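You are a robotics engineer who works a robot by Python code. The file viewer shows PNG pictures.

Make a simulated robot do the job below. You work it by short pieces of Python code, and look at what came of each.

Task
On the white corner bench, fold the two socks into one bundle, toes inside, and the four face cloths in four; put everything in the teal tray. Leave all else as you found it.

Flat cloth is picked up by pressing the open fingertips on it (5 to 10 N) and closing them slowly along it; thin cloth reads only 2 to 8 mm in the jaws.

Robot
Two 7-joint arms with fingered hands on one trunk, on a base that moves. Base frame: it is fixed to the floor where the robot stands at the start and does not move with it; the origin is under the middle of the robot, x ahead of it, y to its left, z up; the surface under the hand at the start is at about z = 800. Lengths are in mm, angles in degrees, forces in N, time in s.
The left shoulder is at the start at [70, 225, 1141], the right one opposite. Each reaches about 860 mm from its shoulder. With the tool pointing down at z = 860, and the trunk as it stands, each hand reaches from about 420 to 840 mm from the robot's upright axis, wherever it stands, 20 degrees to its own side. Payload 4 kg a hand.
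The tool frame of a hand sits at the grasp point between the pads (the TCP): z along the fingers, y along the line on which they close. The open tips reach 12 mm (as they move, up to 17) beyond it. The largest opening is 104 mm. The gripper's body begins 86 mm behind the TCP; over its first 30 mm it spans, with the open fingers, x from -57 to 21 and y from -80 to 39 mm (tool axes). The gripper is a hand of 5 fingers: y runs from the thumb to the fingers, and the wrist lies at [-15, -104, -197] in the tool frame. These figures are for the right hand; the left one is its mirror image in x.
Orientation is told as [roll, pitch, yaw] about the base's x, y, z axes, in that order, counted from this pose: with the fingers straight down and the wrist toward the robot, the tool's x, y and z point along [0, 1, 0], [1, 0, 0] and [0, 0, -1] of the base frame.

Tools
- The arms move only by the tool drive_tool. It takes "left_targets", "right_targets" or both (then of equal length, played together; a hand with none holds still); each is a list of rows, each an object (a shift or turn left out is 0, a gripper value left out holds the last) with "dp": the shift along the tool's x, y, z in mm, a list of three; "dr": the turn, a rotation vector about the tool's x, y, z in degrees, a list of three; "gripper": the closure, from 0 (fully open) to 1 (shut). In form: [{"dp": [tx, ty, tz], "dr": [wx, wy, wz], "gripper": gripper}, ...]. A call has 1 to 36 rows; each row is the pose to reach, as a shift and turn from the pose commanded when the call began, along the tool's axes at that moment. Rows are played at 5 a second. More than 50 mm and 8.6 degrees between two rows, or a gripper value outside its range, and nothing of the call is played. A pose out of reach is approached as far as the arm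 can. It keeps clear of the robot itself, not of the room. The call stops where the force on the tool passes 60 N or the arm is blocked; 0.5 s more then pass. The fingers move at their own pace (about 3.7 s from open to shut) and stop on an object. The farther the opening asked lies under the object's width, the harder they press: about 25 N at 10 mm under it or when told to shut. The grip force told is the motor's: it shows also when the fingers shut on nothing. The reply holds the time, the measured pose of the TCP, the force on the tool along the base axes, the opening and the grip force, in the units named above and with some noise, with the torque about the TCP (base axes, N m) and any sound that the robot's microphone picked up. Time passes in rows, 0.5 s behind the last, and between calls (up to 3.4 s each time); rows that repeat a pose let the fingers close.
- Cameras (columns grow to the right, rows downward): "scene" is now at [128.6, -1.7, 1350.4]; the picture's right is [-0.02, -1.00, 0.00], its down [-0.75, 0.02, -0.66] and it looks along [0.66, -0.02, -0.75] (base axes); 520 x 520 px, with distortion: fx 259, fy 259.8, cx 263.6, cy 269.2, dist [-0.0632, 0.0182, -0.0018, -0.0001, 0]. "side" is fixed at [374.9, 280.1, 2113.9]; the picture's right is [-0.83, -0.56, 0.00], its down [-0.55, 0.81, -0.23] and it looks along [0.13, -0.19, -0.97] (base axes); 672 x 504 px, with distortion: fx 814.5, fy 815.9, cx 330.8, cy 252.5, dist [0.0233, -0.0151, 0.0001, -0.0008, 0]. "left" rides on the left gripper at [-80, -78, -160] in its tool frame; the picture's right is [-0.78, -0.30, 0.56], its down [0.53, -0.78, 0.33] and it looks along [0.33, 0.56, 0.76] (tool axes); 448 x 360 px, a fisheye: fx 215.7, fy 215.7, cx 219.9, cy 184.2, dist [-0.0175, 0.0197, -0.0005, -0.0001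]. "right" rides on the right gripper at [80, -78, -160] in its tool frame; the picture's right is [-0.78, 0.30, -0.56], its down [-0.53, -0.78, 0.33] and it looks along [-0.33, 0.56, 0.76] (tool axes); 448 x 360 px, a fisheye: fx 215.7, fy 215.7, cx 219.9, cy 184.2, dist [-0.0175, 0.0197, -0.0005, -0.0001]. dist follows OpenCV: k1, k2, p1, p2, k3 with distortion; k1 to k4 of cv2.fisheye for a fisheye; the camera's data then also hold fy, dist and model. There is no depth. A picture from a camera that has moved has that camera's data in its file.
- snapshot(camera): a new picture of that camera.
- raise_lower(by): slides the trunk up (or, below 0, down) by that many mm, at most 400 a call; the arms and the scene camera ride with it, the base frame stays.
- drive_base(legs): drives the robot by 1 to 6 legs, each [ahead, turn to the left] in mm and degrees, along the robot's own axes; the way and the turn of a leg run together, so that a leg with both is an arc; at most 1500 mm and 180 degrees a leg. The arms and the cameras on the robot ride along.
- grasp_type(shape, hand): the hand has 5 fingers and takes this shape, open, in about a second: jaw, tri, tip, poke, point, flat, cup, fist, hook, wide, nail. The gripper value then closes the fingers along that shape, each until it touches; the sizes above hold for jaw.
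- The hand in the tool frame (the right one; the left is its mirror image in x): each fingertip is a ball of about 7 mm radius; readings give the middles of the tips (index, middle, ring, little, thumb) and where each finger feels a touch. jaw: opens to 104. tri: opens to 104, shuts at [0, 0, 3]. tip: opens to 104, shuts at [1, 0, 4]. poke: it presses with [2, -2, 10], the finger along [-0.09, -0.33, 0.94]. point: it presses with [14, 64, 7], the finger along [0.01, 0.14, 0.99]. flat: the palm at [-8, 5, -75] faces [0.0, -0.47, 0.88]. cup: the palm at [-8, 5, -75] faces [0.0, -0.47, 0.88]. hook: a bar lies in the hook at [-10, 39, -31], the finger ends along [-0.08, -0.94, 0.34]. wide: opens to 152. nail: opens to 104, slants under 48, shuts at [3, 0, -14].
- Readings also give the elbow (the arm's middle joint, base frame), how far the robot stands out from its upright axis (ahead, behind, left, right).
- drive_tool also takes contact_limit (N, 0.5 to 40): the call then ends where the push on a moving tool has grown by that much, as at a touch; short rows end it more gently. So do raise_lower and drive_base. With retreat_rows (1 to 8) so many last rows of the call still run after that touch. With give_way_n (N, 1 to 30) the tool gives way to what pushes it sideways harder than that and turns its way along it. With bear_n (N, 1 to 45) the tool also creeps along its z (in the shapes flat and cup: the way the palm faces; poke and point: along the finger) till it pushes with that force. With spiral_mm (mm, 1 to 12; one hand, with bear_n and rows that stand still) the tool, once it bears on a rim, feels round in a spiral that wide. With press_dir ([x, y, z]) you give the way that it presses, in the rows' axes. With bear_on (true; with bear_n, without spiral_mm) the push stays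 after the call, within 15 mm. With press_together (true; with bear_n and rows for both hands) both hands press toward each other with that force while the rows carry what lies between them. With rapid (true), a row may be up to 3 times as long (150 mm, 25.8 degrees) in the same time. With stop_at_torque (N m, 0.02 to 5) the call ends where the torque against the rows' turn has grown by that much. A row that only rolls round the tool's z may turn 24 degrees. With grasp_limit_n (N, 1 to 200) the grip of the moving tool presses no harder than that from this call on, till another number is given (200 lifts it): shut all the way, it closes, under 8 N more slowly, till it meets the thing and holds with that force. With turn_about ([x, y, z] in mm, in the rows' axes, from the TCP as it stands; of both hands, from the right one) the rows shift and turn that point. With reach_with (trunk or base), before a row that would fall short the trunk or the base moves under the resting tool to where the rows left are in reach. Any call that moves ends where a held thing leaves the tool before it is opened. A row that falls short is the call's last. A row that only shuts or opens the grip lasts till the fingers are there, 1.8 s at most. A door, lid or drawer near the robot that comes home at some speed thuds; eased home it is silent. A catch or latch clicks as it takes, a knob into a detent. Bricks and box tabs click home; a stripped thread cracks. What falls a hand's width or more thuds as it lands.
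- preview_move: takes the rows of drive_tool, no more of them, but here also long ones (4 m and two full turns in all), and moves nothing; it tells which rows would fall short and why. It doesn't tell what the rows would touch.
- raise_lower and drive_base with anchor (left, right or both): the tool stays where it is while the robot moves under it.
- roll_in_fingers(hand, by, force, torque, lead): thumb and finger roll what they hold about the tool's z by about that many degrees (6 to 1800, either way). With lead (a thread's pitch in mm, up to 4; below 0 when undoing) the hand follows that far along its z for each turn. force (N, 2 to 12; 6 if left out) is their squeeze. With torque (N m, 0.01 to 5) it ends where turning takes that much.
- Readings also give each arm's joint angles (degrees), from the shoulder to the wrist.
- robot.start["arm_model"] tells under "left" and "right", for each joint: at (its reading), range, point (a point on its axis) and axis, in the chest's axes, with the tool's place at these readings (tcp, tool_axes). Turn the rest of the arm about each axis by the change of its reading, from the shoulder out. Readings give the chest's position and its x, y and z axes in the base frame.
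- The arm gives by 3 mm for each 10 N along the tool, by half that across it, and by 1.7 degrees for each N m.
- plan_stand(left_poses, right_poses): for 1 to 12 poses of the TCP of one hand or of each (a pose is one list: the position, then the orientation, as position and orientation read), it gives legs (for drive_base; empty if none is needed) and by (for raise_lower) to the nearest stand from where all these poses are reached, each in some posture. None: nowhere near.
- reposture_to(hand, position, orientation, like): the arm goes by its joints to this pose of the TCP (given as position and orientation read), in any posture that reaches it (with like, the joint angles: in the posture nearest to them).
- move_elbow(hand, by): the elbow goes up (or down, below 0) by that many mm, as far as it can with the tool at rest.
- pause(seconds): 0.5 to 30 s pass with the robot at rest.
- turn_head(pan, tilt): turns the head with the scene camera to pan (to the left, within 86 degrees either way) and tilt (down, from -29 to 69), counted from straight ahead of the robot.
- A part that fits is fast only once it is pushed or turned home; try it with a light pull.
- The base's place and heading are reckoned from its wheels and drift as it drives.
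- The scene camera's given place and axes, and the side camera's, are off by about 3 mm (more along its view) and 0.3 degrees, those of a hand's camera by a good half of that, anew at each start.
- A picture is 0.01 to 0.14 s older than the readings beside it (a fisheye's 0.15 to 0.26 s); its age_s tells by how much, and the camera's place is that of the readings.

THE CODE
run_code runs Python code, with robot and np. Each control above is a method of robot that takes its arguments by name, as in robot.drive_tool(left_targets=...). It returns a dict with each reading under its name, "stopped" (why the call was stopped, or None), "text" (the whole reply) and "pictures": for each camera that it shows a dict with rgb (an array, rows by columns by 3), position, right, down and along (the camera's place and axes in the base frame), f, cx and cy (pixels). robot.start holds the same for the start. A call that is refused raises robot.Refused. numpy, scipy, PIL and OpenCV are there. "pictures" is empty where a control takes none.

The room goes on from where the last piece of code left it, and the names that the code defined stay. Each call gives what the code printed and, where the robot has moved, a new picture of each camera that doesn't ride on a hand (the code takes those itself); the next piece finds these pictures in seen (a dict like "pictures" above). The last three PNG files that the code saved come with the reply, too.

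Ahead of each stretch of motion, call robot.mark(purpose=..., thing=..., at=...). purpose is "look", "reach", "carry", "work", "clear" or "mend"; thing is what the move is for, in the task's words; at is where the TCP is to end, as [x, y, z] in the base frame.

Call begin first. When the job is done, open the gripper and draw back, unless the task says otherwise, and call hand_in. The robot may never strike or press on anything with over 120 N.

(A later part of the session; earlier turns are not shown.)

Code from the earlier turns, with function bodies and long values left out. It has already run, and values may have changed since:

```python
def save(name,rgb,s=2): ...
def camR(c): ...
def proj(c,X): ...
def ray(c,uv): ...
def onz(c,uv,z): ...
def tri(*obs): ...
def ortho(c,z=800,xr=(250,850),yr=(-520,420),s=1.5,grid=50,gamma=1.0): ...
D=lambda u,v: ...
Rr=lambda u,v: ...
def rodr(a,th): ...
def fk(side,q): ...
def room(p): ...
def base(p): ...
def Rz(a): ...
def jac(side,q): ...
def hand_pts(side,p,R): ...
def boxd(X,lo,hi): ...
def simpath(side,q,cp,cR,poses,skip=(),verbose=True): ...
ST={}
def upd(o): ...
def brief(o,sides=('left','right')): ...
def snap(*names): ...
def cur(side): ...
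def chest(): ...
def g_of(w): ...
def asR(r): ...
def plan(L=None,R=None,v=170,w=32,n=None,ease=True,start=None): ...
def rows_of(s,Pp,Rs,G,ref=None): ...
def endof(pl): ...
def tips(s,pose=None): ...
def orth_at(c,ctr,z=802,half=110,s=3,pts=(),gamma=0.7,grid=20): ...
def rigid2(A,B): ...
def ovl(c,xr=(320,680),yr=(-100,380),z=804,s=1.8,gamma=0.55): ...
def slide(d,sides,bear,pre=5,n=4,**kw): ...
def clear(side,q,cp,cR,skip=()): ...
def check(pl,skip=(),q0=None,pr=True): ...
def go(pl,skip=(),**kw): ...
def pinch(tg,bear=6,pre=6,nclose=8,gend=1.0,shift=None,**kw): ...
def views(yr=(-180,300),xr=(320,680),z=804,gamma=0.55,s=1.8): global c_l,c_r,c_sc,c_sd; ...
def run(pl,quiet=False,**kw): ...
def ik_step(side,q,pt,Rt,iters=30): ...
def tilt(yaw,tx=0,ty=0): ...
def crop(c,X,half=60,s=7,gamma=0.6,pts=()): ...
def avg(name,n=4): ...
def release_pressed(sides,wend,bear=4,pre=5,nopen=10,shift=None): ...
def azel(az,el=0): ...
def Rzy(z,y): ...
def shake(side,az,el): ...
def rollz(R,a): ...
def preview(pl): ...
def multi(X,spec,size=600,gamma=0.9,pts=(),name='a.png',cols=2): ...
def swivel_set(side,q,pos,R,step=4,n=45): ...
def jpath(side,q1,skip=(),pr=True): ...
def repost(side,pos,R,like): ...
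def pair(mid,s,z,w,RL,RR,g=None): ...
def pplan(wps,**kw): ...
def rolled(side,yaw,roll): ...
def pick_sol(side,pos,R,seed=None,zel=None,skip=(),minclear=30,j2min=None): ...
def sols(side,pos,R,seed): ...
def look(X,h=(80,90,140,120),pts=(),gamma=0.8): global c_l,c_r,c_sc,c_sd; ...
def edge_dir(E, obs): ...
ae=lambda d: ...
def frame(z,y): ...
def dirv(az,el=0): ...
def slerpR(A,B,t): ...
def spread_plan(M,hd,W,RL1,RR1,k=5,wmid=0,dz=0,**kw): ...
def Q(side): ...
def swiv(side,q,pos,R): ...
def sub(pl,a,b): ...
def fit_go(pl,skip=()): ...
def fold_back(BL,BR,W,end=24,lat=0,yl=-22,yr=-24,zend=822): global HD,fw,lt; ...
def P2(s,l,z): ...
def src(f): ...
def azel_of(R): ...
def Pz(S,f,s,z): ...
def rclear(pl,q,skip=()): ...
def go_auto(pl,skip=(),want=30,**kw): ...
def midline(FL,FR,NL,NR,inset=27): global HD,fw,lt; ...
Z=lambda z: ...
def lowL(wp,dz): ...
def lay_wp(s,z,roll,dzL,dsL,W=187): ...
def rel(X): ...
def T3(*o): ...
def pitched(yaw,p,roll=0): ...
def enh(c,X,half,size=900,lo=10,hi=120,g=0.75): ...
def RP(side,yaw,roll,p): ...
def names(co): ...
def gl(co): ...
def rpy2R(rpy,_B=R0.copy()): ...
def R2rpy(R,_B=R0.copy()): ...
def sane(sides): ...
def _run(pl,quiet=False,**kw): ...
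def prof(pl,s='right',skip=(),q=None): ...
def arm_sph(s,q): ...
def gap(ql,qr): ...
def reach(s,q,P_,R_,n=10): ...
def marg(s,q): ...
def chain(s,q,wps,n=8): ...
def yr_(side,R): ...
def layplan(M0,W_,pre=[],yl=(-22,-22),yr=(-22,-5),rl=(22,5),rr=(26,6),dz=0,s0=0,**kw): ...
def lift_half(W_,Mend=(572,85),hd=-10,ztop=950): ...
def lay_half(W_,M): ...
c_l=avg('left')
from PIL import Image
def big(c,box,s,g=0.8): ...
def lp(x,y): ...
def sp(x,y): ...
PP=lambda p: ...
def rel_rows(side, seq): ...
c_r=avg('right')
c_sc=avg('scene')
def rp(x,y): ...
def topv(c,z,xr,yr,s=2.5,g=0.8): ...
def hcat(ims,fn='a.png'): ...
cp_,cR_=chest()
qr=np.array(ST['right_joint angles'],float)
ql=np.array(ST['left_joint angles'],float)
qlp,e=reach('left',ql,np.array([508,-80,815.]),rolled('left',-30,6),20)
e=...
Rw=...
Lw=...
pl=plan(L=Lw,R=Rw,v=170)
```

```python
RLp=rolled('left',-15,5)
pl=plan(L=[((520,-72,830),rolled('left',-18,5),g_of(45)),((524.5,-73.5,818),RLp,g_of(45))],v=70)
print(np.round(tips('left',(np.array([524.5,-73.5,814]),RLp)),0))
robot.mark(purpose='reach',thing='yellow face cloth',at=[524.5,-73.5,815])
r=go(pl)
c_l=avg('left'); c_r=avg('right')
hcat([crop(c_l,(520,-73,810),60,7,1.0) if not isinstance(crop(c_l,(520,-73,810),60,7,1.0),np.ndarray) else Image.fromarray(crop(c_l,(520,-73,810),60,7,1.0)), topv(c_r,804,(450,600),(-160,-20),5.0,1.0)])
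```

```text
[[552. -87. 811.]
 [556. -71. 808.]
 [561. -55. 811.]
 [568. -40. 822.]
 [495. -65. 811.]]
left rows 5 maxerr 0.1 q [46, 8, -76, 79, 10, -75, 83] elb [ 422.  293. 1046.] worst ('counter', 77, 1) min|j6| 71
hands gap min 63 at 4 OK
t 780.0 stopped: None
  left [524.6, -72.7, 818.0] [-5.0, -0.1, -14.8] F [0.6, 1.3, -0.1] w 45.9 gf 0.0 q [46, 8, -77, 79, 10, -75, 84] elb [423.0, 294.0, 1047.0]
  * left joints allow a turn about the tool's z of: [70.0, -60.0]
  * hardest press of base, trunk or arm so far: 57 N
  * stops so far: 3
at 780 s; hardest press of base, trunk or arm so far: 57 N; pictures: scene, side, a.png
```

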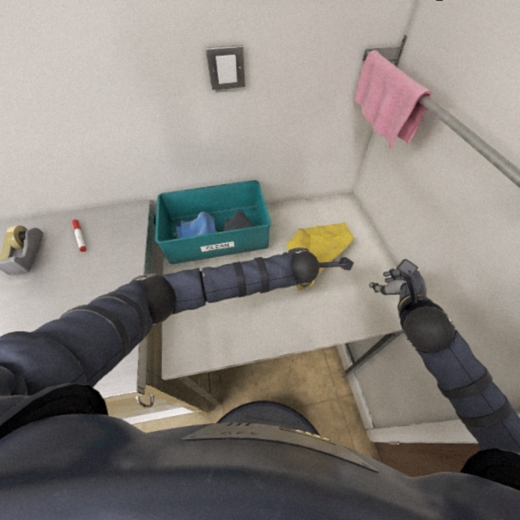

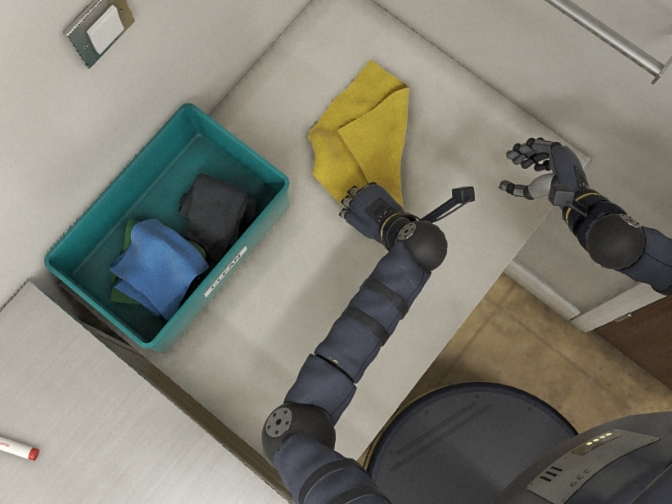

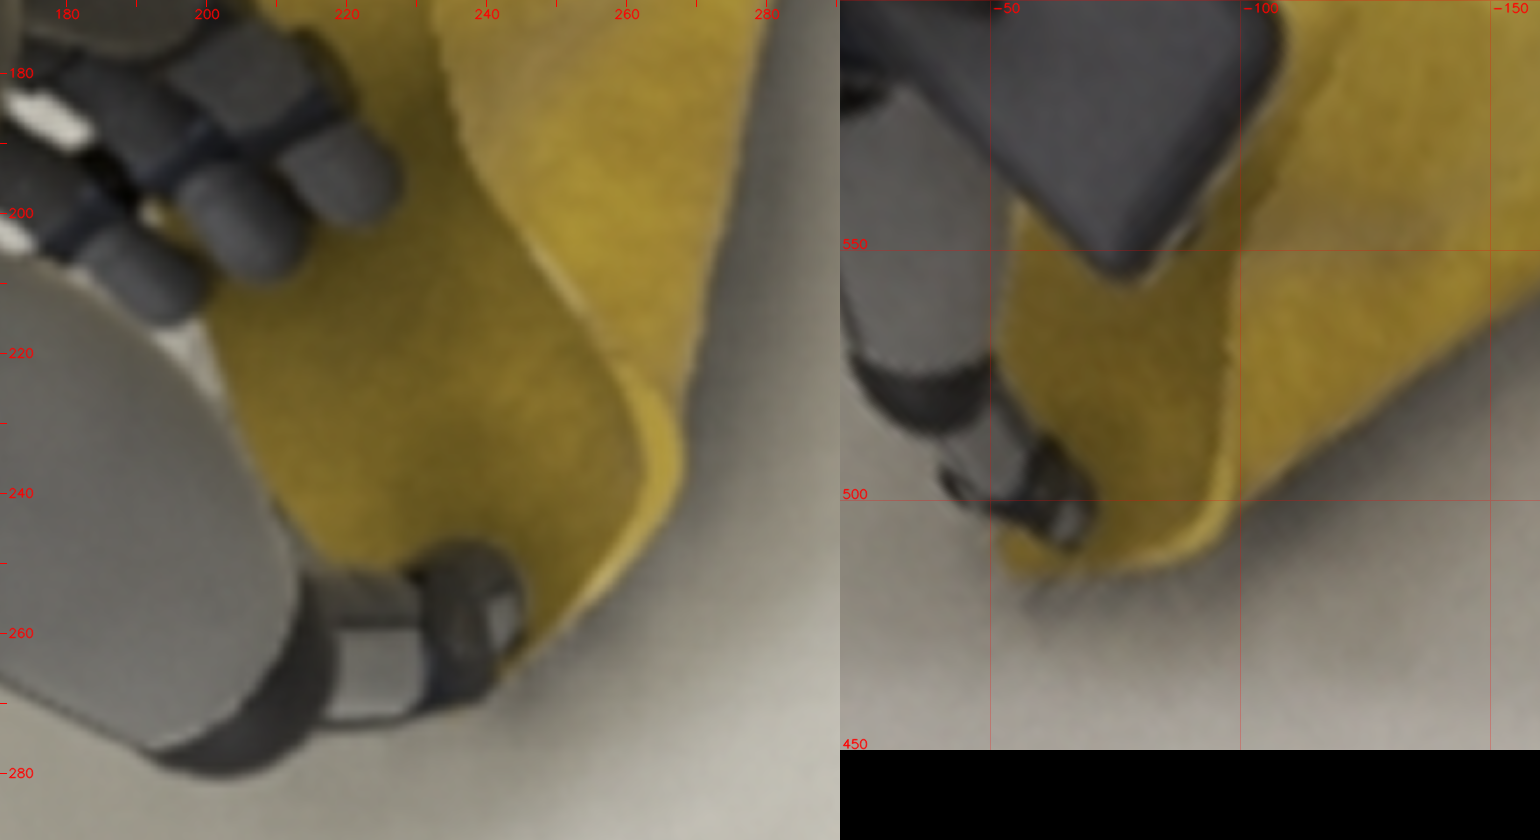

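```python
robot.mark(purpose='reach',thing='yellow face cloth',at=[536,-77,813])
r=pinch({'left':[525,-73.5,816]},bear=7,pre=6,nclose=10,shift={'left':12},grasp_limit_n=15)
look((535,-78,820),h=(40,70,70,100),gamma=0.9)
```

```text
t 784.1 stopped: None
  left [535.8, -77.7, 813.0] [-5.1, -0.4, -14.9] F [-2.1, 2.7, 8.7] w 12.2 gf 14.9 q [46, 7, -76, 75, 10, -72, 83] elb [422.0, 288.0, 1048.0]
  * left joints allow a turn about the tool's z of: [60.0, -50.0]
  * hardest press of base, trunk or arm so far: 57 N
  * stops so far: 3
at 784 s; hardest press of base, trunk or arm so far: 57 N; pictures: scene, side, a.png
```

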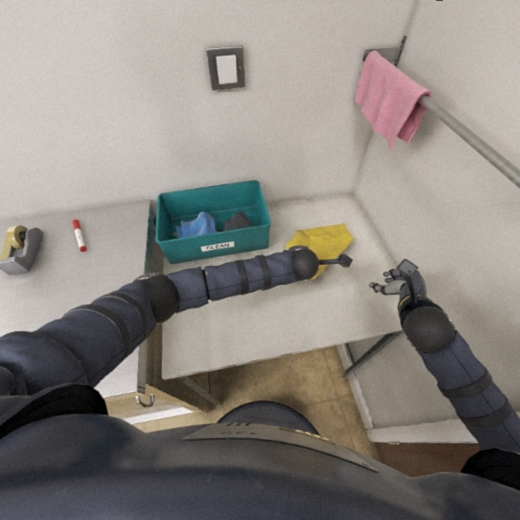

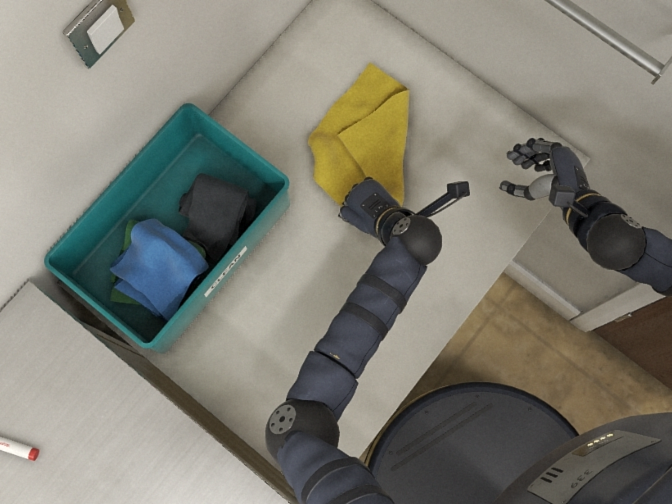

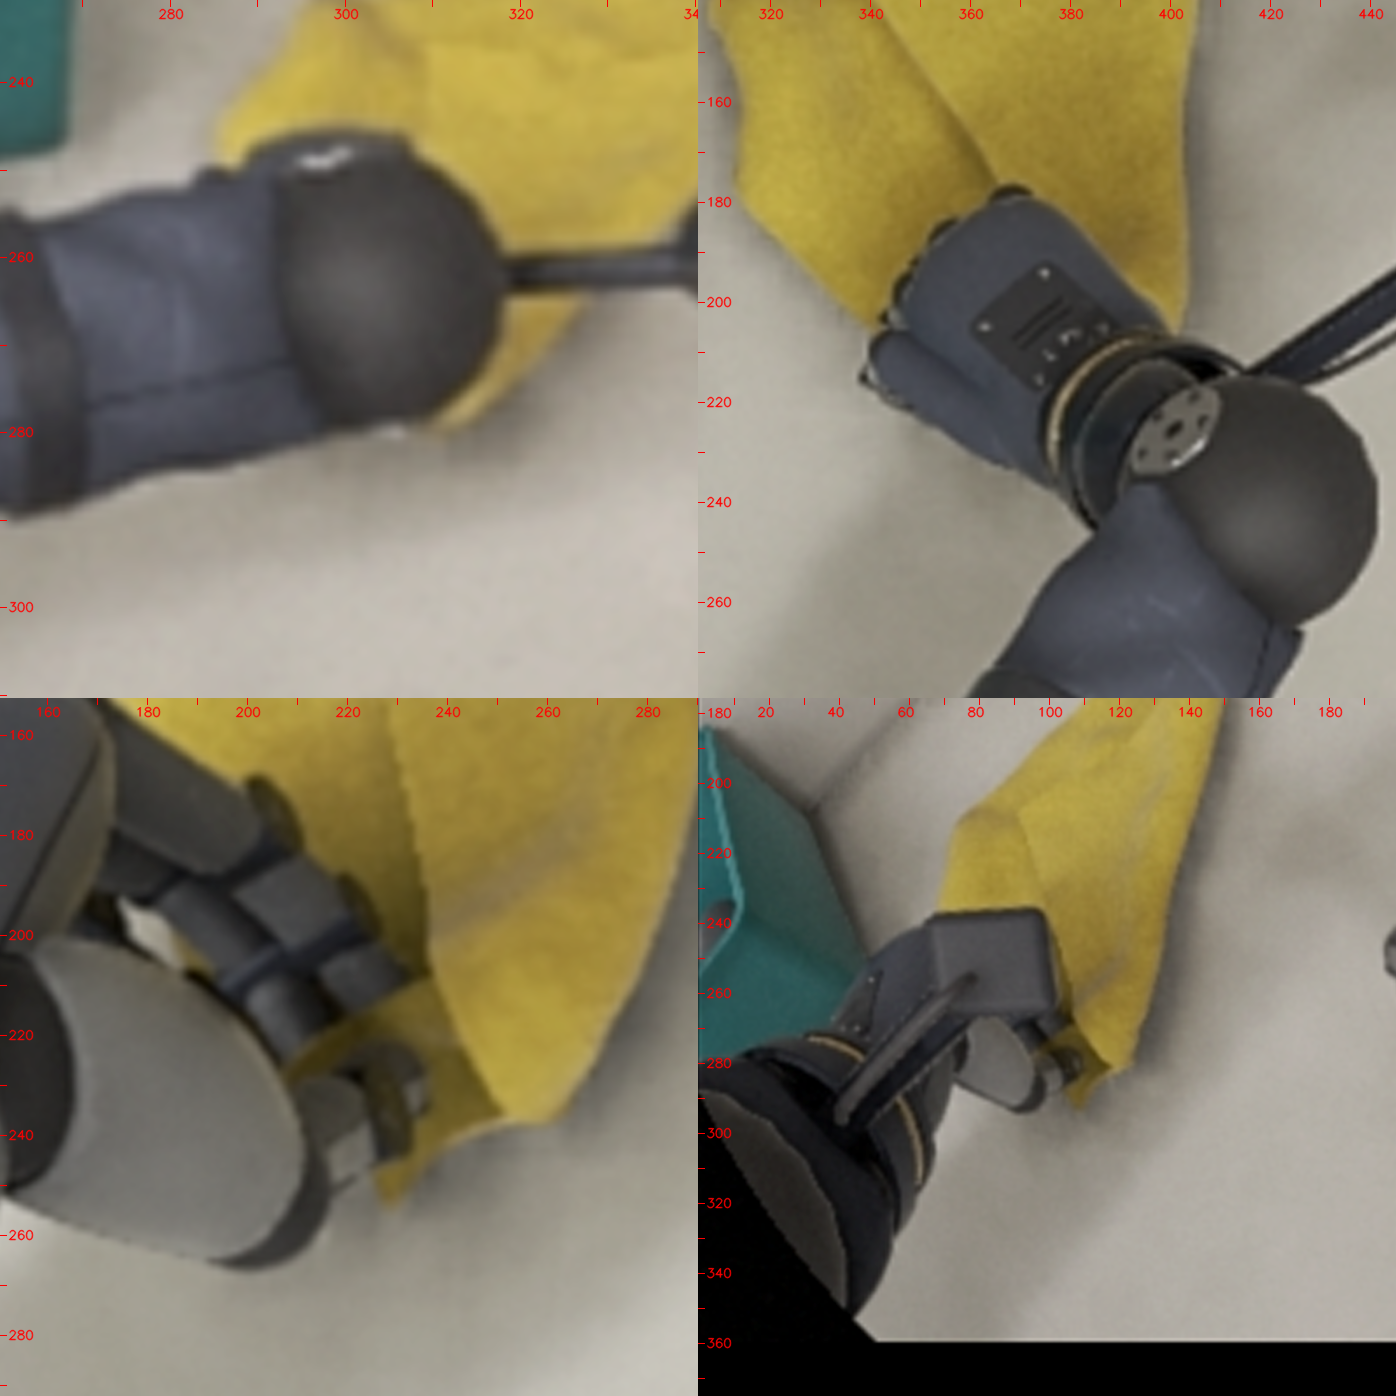

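```python
Lw=[((534,-74,880),rolled('left',-17,8),1.0),((522,-20,1010),rolled('left',-24,18),1.0),((505,70,1120),rolled('left',-30,28),1.0),((500,100,1160),rolled('left',-32,32),1.0)]
Rw=[((388,-208,940),shake('right',16,-47),g_of(34)),((390,-185,945),shake('right',22,-42),g_of(34)),((396,-120,958),shake('right',34,-32),g_of(36)),((402,-75,965),shake('right',42,-26),g_of(36))]
pl=plan(L=Lw,R=Rw,v=170)
ck=check(pl); prof(pl,'right')
```

```text
left rows 14 maxerr 0.2 q [54, 51, -37, 130, 69, -77, 68] elb [ 462.  521. 1159.] worst ('trayF', 71, 1) min|j6| 73
right rows 14 maxerr 0.2 q [-11, 39, -28, 130, -3, -33, 106] elb [-100. -214. 1012.] worst ('wallR', 25, 8) min|j6| 33
hands gap min 70 at 0 OK
[('wallR', 31), ('wallR', 32), ('wallR', 31), ('wallR', 31), ('wallR', 29), ('wallR', 28), ('wallR', 28), ('wallR', 28), ('wallR', 26), ('wallR', 25), ('wallR', 26), ('wallR', 29), ('wallR', 29), ('wallR', 30), ('wallR', 31)]
at 784 s; hardest press of base, trunk or arm so far: 57 N; pictures: none, as the robot has not moved
```

```python
robot.mark(purpose='carry',thing='yellow face cloth',at=[500,100,1160])
r=go(pl)
look((500,90,1020),h=(110,130,170,180),gamma=0.9)
```

```text
left rows 14 maxerr 0.2 q [54, 51, -37, 130, 69, -77, 68] elb [ 462.  521. 1159.] worst ('trayF', 71, 1) min|j6| 73
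right rows 14 maxerr 0.2 q [-11, 39, -28, 130, -3, -33, 106] elb [-100. -214. 1012.] worst ('wallR', 25, 8) min|j6| 33
hands gap min 70 at 0 OK
t 787.4 stopped: None
  left [501.2, 99.3, 1156.1] [-31.9, 0.2, -31.7] F [1.3, 1.8, 0.0] w 4.4 gf 14.6 q [53, 51, -37, 130, 68, -78, 68] elb [462.0, 520.0, 1157.0]
  right [403.0, -75.7, 964.8] [64.0, 0.1, -48.1] F [-0.4, -3.6, -0.7] w 34.0 gf 0.0 q [-10, 39, -28, 130, -3, -33, 107] elb [-98.0, -216.0, 1013.0]
  * left joints allow a turn about the tool's z of: [220.0, -150.0]
  * right joints allow a turn about the tool's z of: [120.0, -320.0]
  * hardest press of base, trunk or arm so far: 57 N
  * stops so far: 3
at 788 s; hardest press of base, trunk or arm so far: 57 N; pictures: scene, side, a.png
```

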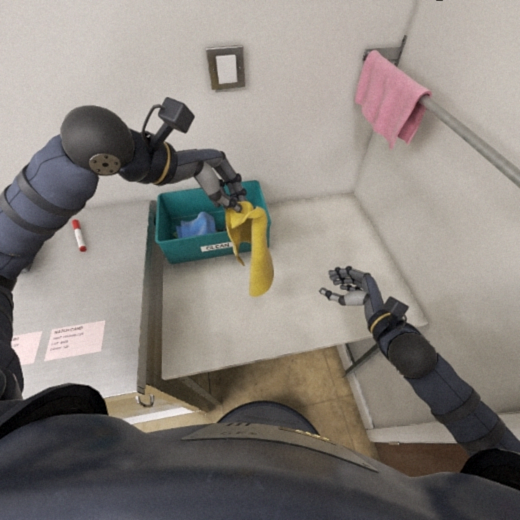

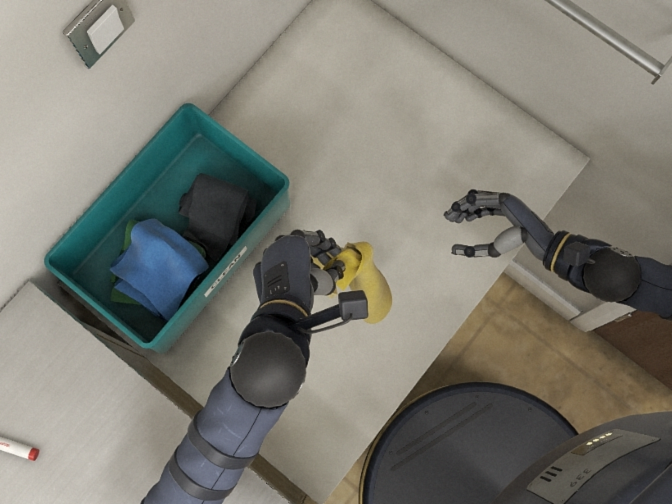

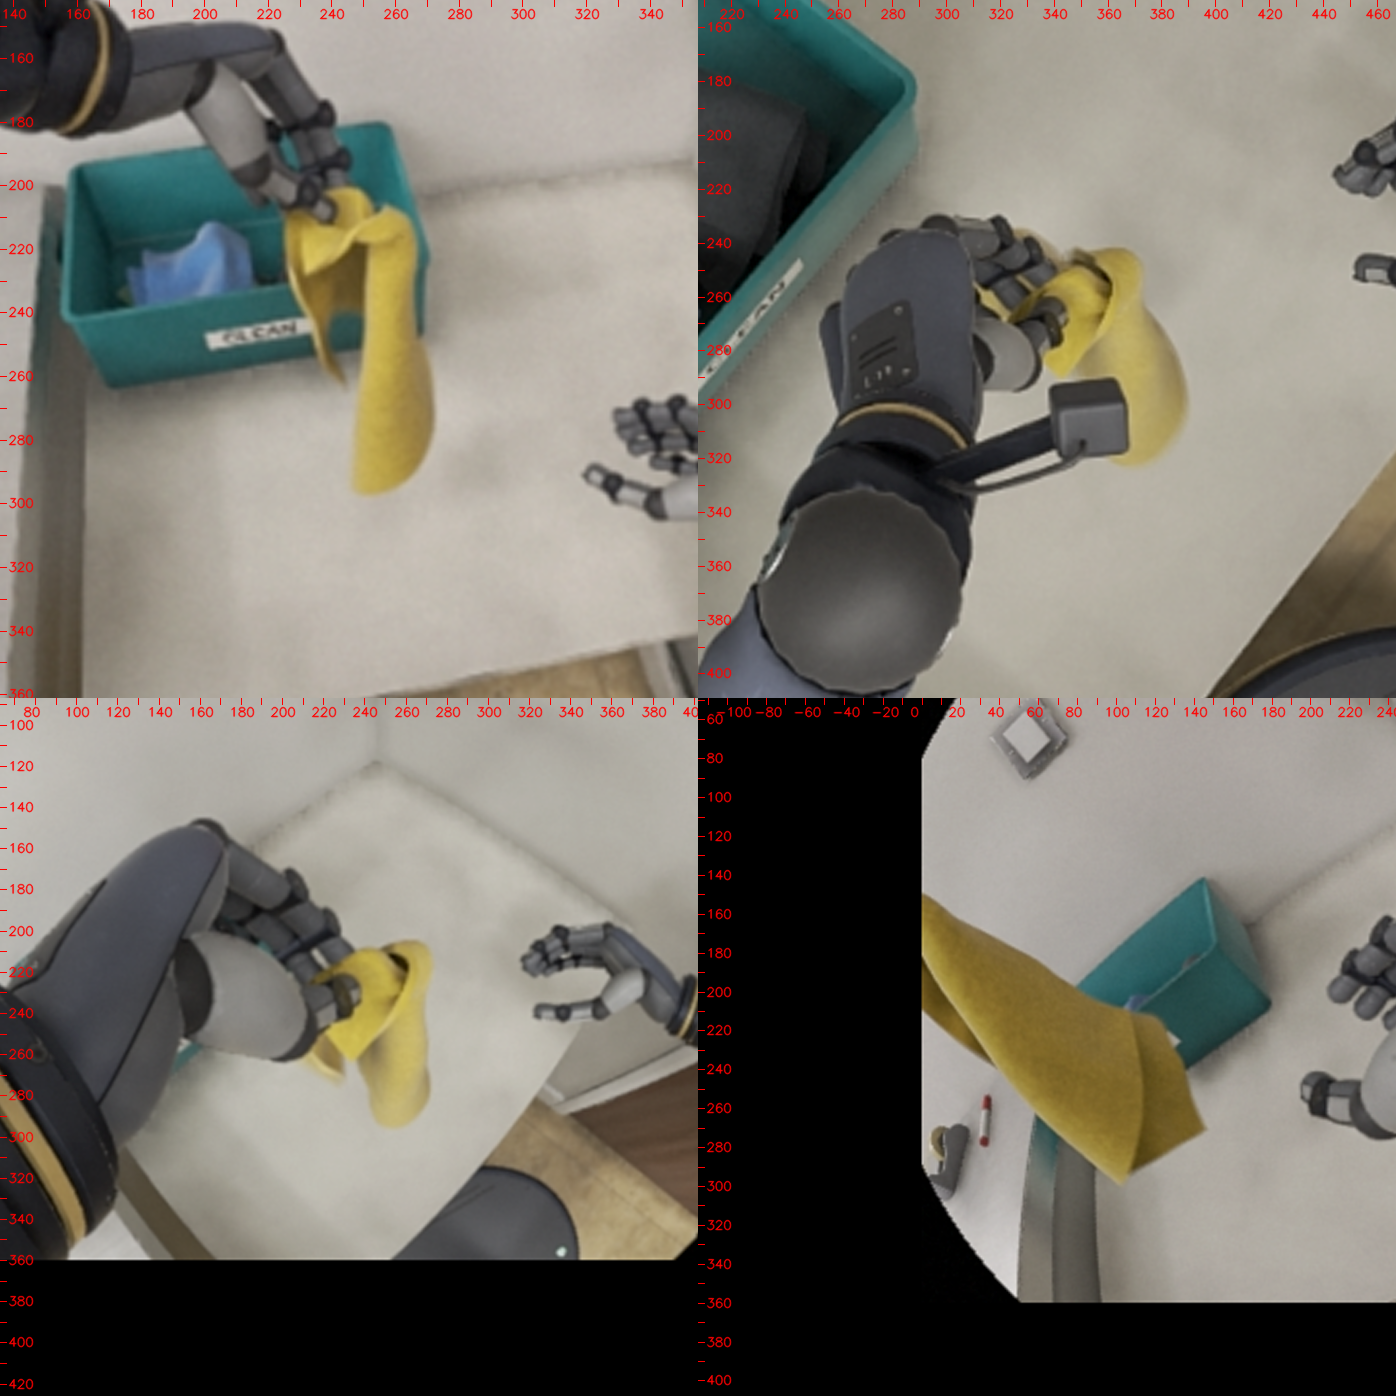

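```python
c_sc=avg('scene',6); c_sd=avg('side',6); c_l=avg('left',6); c_r=avg('right',6)
def bigt(c,box,s,g=0.9,step=10):
    from PIL import ImageDraw
    im=big(c,box,s,g); d=ImageDraw.Draw(im)
    for x in range((box[0]//step+1)*step,box[2],step):
        X=(x-box[0]+0.5)*s; d.line([(X,0),(X,8)],fill=(255,0,0)); d.text((X-8,9),str(x),fill=(255,0,0))
    for y in range((box[1]//step+1)*step,box[3],step):
        Y=(y-box[1]+0.5)*s; d.line([(0,Y),(8,Y)],fill=(255,0,0)); d.text((10,Y-5),str(y),fill=(255,0,0))
    return im
hcat([bigt(c_sc,(210,190,290,310),7.5),bigt(c_l,(195,190,295,310),7.5)],'a.png')
hcat([bigt(c_r,(0,140,170,310),5),bigt(c_sd,(300,220,410,340),7)],'o1.png')
```

```text
at 793 s; hardest press of base, trunk or arm so far: 57 N; pictures: a.png, o1.png
```

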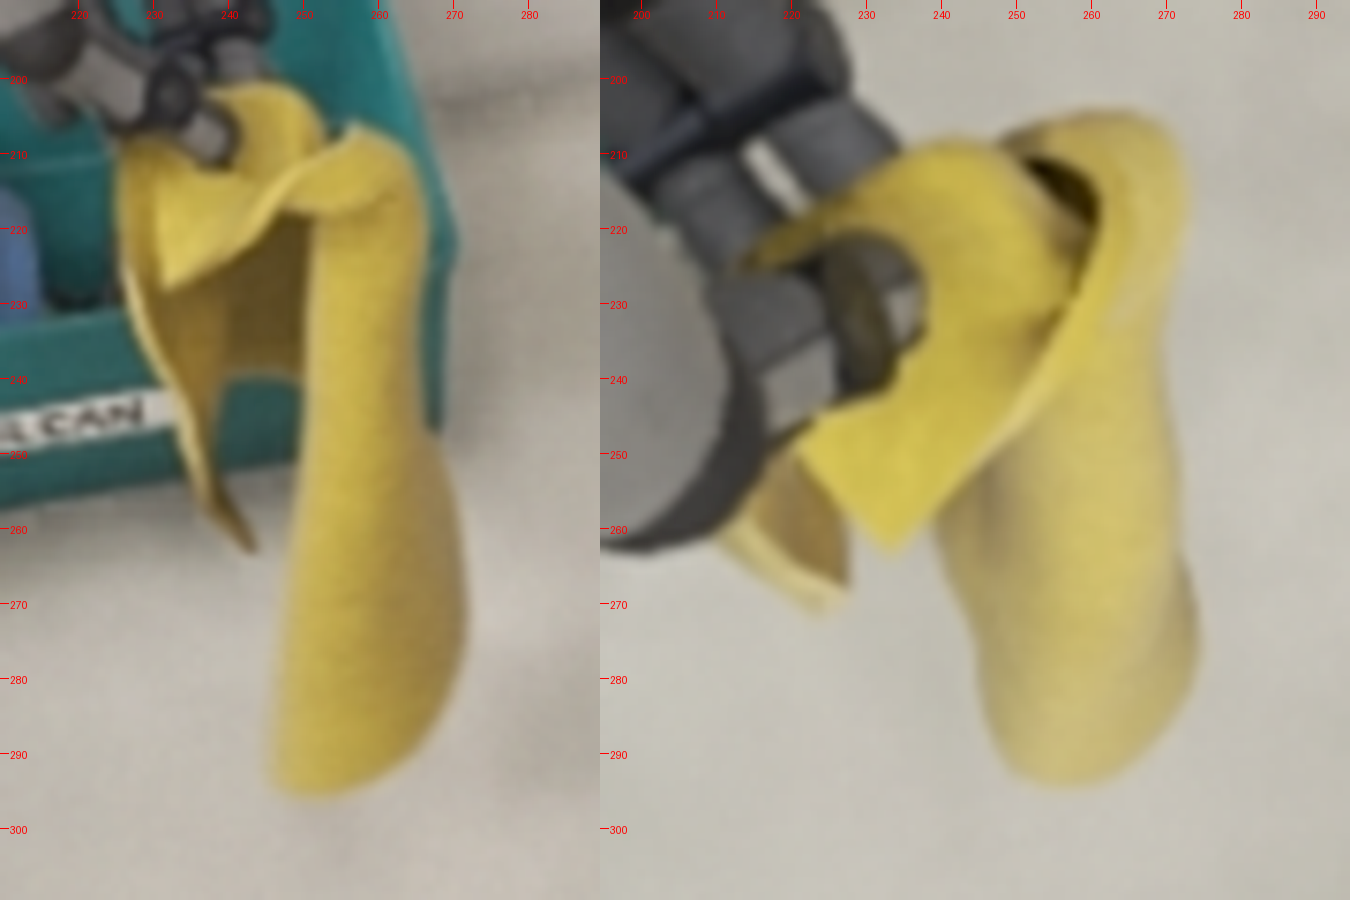

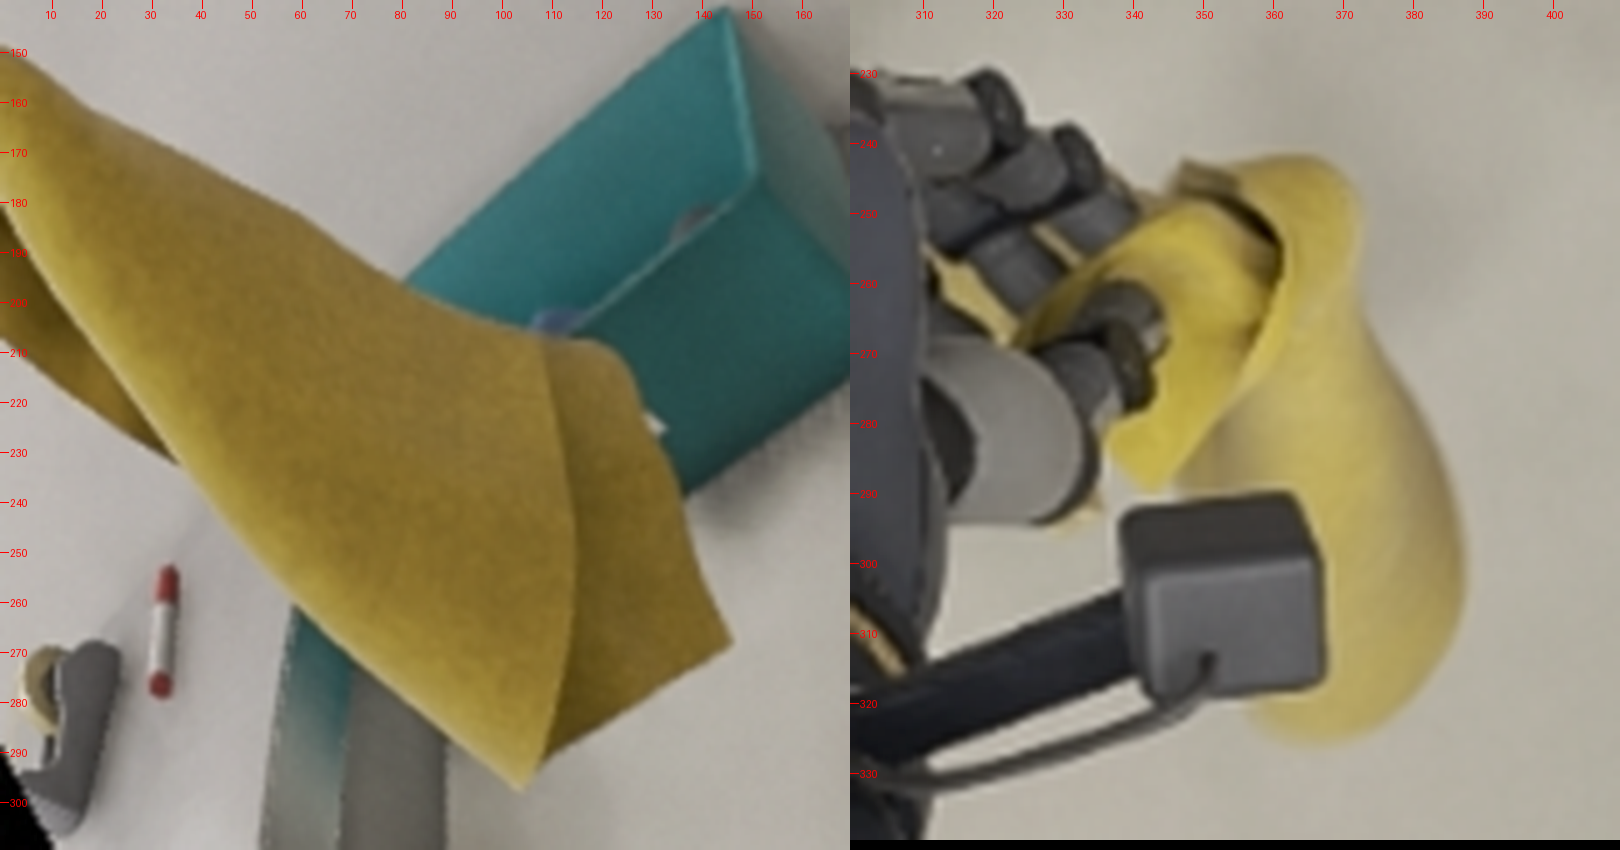

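```python
for nm,obs in [('A',[(c_sc,(231.5,228)),(c_l,(233.3,263)),(c_sd,(343,291))]),('D',[(c_sc,(243.5,263)),(c_l,(227.5,268)),(c_sd,(335,294))]),('D sc-l',[(c_sc,(243.5,263)),(c_l,(227.5,268))]),('lowfold',[(c_sc,(246,294)),(c_r,(104,297))]),('Dbend',[(c_sc,(226,225)),(c_l,(210,260))])]:
    X,e=tri(*obs); print(nm,np.round(X),np.round(e,1),[np.round(proj(c,X),0) for c in (c_r,c_sd)])
for d in (150,200,250,300,350,400):
    o=np.array(c_r['position']); 
    v=ray(c_r,(146,268)); v=v[1] if isinstance(v,tuple) else v
    X=o+d*np.array(v)/np.linalg.norm(v); print('C',d,np.round(X),np.round(proj(c_sc,X)),np.round(proj(c_l,X)))
for d in (250,280,310):
    v=ray(c_r,(108,208)); v=v[1] if isinstance(v,tuple) else v
    X=o+d*np.array(v)/np.linalg.norm(v); print('BCedge',d,np.round(X),np.round(proj(c_sc,X)),np.round(proj(c_sd,X)))
```

```text
A [ 476.  116. 1128.] [0.  0.4 0.3] [array([-17., 200.]), array([343., 291.])]
D [499. 101. 982.] [1.2 1.8 1.6] [array([ 81., 249.]), array([334., 293.])]
D sc-l [502. 100. 978.] [0.9 1.3] [array([ 84., 248.]), array([333., 292.])]
lowfold [441. 109. 938.] [0.3 0.6] [array([104., 296.]), array([364., 325.])]
Dbend [ 500.  125. 1114.] [0.9 1.7] [array([ -4., 202.]), array([323., 289.])]
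C 150 [ 364.  -24. 1012.] [317. 293.] [340. 250.]
C 200 [396.  -2. 980.] [300. 290.] [313. 256.]
C 250 [428.  20. 948.] [285. 288.] [288. 261.]
C 300 [459.  42. 916.] [271. 286.] [265. 264.]
C 350 [491.  64. 885.] [259. 284.] [245. 266.]
C 400 [523.  86. 853.] [249. 282.] [227. 268.]
BCedge 250 [ 476.   11. 1010.] [283. 255.] [384. 245.]
BCedge 280 [501.  23. 998.] [275. 251.] [364. 245.]
BCedge 310 [526.  35. 987.] [266. 247.] [344. 244.]
at 793 s; hardest press of base, trunk or arm so far: 57 N; pictures: none, as the robot has not moved
```

```python
cp_,cR_=chest()
ql=np.array(ST['left_joint angles'],float); qr=np.array(ST['right_joint angles'],float)
for P_ in [(520,110,1160),(500,130,1150)]:
  for yaw in (-105,-120,-135):
    for roll,p in ((32,0),(20,0),(10,0),(20,-15),(20,15),(32,15)):
        R_=RP('left',yaw,roll,p)
        q,e=reach('left',ql,np.array(P_,float),R_,25)
        print(P_,yaw,roll,p,round(float(e),1),np.round(q).astype(int).tolist())
```

```text
(520, 110, 1160) -105 32 0 0.1 [66, 31, -41, 83, 110, -104, -15]
(520, 110, 1160) -105 20 0 0.1 [66, 35, -41, 92, 105, -99, -18]
(520, 110, 1160) -105 10 0 0.1 [67, 38, -42, 100, 100, -95, -19]
(520, 110, 1160) -105 20 -15 0.1 [74, 30, -48, 89, 100, -108, -11]
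(520, 110, 1160) -105 20 15 0.1 [58, 38, -34, 94, 111, -91, -26]
(520, 110, 1160) -105 32 15 0.1 [59, 34, -35, 85, 116, -98, -24]
(520, 110, 1160) -120 32 0 0.2 [70, 26, -44, 75, 112, -114, -27]
(520, 110, 1160) -120 20 0 0.1 [69, 30, -43, 85, 108, -108, -30]
(520, 110, 1160) -120 10 0 0.1 [69, 34, -43, 93, 105, -102, -33]
(520, 110, 1160) -120 20 -15 0.2 [75, 26, -50, 84, 102, -113, -24]
(520, 110, 1160) -120 20 15 0.1 [62, 32, -37, 84, 115, -103, -37]
(520, 110, 1160) -120 32 15 0.2 [64, 27, -38, 74, 119, -110, -33]
(520, 110, 1160) -135 32 0 0.0 [80, 25, -63, 68, 123, -115, -42]
(520, 110, 1160) -135 20 0 0.1 [73, 25, -47, 78, 111, -115, -42]
(520, 110, 1160) -135 10 0 0.2 [71, 29, -44, 87, 108, -110, -45]
(520, 110, 1160) -135 20 -15 0.0 [80, 25, -58, 81, 107, -115, -38]
(520, 110, 1160) -135 20 15 0.0 [67, 26, -40, 75, 117, -114, -47]
(520, 110, 1160) -135 32 15 0.0 [75, 25, -56, 64, 129, -115, -48]
(500, 130, 1150) -105 32 0 0.1 [62, 36, -40, 91, 112, -103, -14]
(500, 130, 1150) -105 20 0 0.1 [63, 39, -40, 99, 107, -98, -16]
(500, 130, 1150) -105 10 0 0.1 [63, 42, -40, 107, 102, -93, -18]
(500, 130, 1150) -105 20 -15 0.1 [70, 34, -47, 97, 101, -107, -9]
(500, 130, 1150) -105 20 15 0.1 [54, 42, -33, 101, 113, -89, -25]
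(500, 130, 1150) -105 32 15 0.1 [54, 38, -33, 92, 118, -96, -23]
(500, 130, 1150) -120 32 0 0.1 [66, 30, -43, 83, 114, -112, -24]
(500, 130, 1150) -120 20 0 0.1 [66, 34, -42, 92, 110, -106, -28]
(500, 130, 1150) -120 10 0 0.1 [65, 37, -41, 100, 106, -101, -31]
(500, 130, 1150) -120 20 -15 0.1 [72, 30, -49, 92, 104, -112, -21]
(500, 130, 1150) -120 20 15 0.1 [58, 36, -35, 91, 117, -101, -35]
(500, 130, 1150) -120 32 15 0.1 [60, 31, -37, 82, 120, -108, -31]
(500, 130, 1150) -135 32 0 0.0 [75, 28, -57, 77, 121, -115, -38]
(500, 130, 1150) -135 20 0 0.2 [68, 29, -44, 86, 112, -114, -39]
(500, 130, 1150) -135 10 0 0.1 [67, 33, -43, 94, 109, -109, -43]
(500, 130, 1150) -135 20 -15 0.0 [76, 28, -55, 89, 107, -115, -34]
(500, 130, 1150) -135 20 15 0.2 [62, 30, -38, 83, 119, -112, -44]
(500, 130, 1150) -135 32 15 0.0 [68, 28, -49, 73, 127, -115, -43]
at 793 s; hardest press of base, trunk or arm so far: 57 N; pictures: none, as the robot has not moved
```

```python
for P_ in [(520,110,1125),(490,110,1125),(490,60,1125)]:
  for yaw in (-110,-125):
    for roll,p in ((20,25),(10,20),(10,35),(0,15),(25,40)):
        R_=RP('left',yaw,roll,p)
        q,e=reach('left',ql,np.array(P_,float),R_,25)
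        print(P_,yaw,roll,p,round(float(e),1),np.round(q).astype(int).tolist())
```

```text
(520, 110, 1125) -110 20 25 0.0 [50, 38, -32, 90, 117, -89, -40]
(520, 110, 1125) -110 10 20 0.0 [51, 42, -33, 99, 110, -83, -38]
(520, 110, 1125) -110 10 35 0.0 [41, 41, -26, 98, 119, -78, -49]
(520, 110, 1125) -110 0 15 0.1 [52, 46, -36, 108, 103, -78, -36]
(520, 110, 1125) -110 25 40 0.0 [44, 34, -26, 84, 126, -91, -48]
(520, 110, 1125) -125 20 25 0.0 [56, 31, -35, 79, 119, -103, -49]
(520, 110, 1125) -125 10 20 0.0 [56, 35, -36, 89, 114, -96, -49]
(520, 110, 1125) -125 10 35 0.0 [48, 34, -29, 85, 122, -94, -56]
(520, 110, 1125) -125 0 15 0.0 [56, 40, -37, 98, 109, -89, -50]
(520, 110, 1125) -125 25 40 0.0 [52, 27, -30, 71, 128, -106, -54]
(490, 110, 1125) -110 20 25 0.0 [47, 39, -31, 98, 117, -86, -36]
(490, 110, 1125) -110 10 20 0.1 [49, 44, -33, 106, 110, -80, -34]
(490, 110, 1125) -110 10 35 0.0 [38, 44, -26, 105, 119, -75, -46]
(490, 110, 1125) -110 0 15 0.1 [51, 47, -36, 114, 102, -76, -32]
(490, 110, 1125) -110 25 40 0.0 [40, 36, -25, 92, 126, -87, -46]
(490, 110, 1125) -125 20 25 0.0 [53, 32, -35, 87, 120, -99, -45]
(490, 110, 1125) -125 10 20 0.0 [53, 37, -35, 96, 115, -93, -45]
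(490, 110, 1125) -125 10 35 0.0 [45, 36, -29, 93, 123, -90, -53]
(490, 110, 1125) -125 0 15 0.1 [54, 41, -36, 105, 109, -87, -45]
(490, 110, 1125) -125 25 40 0.0 [48, 29, -30, 80, 129, -102, -50]
(490, 60, 1125) -110 20 25 0.0 [51, 33, -36, 94, 113, -84, -35]
(490, 60, 1125) -110 10 20 0.1 [53, 37, -38, 102, 105, -79, -32]
(490, 60, 1125) -110 10 35 0.0 [43, 37, -31, 102, 114, -72, -44]
(490, 60, 1125) -110 0 15 0.1 [56, 40, -42, 110, 97, -75, -29]
(490, 60, 1125) -110 25 40 0.0 [44, 30, -30, 88, 122, -84, -45]
(490, 60, 1125) -125 20 25 0.0 [57, 26, -38, 82, 117, -97, -45]
(490, 60, 1125) -125 10 20 0.0 [57, 30, -39, 92, 111, -91, -44]
(490, 60, 1125) -125 10 35 0.0 [49, 30, -33, 89, 119, -88, -53]
(490, 60, 1125) -125 0 15 0.1 [58, 34, -41, 101, 105, -85, -44]
(490, 60, 1125) -125 25 40 0.0 [52, 22, -33, 74, 125, -100, -51]
at 793 s; hardest press of base, trunk or arm so far: 57 N; pictures: none, as the robot has not moved
```

```python
pl=plan(L=[((515,85,1138),RP('left',-120,12,14),1.0)],v=170,w=40)
check(pl)
robot.mark(purpose='work',thing='yellow face cloth',at=[515,85,1138])
r=go(pl)
c_sc=avg('scene',6); c_sd=avg('side',6); c_l=avg('left',6); c_r=avg('right',6)
hcat([bigt(c_sc,(205,185,295,315),7),bigt(c_l,(165,190,295,320),7)],'a.png')
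hcat([bigt(c_r,(0,130,190,320),4.6),bigt(c_sd,(290,220,410,340),7)],'o1.png')
```

```text
left rows 13 maxerr 0.1 q [61, 33, -40, 90, 110, -94, -40] elb [ 495.  418. 1149.] worst ('counter', 157, 7) min|j6| 69
hands gap min 231 at 12 OK
left rows 13 maxerr 0.1 q [61, 33, -40, 90, 110, -94, -40] elb [ 495.  418. 1149.] worst ('counter', 157, 7) min|j6| 69
hands gap min 231 at 12 OK
t 795.6 stopped: None
  left [514.7, 85.2, 1138.1] [-12.1, -13.8, -120.1] F [0.4, 2.6, -0.5] w 4.1 gf 14.7 q [60, 32, -39, 90, 109, -95, -39] elb [494.0, 415.0, 1146.0]
  * left joints allow a turn about the tool's z of: [110.0, -240.0]
  * hardest press of base, trunk or arm so far: 57 N
  * stops so far: 3
at 796 s; hardest press of base, trunk or arm so far: 57 N; pictures: scene, side, a.png, o1.png
```

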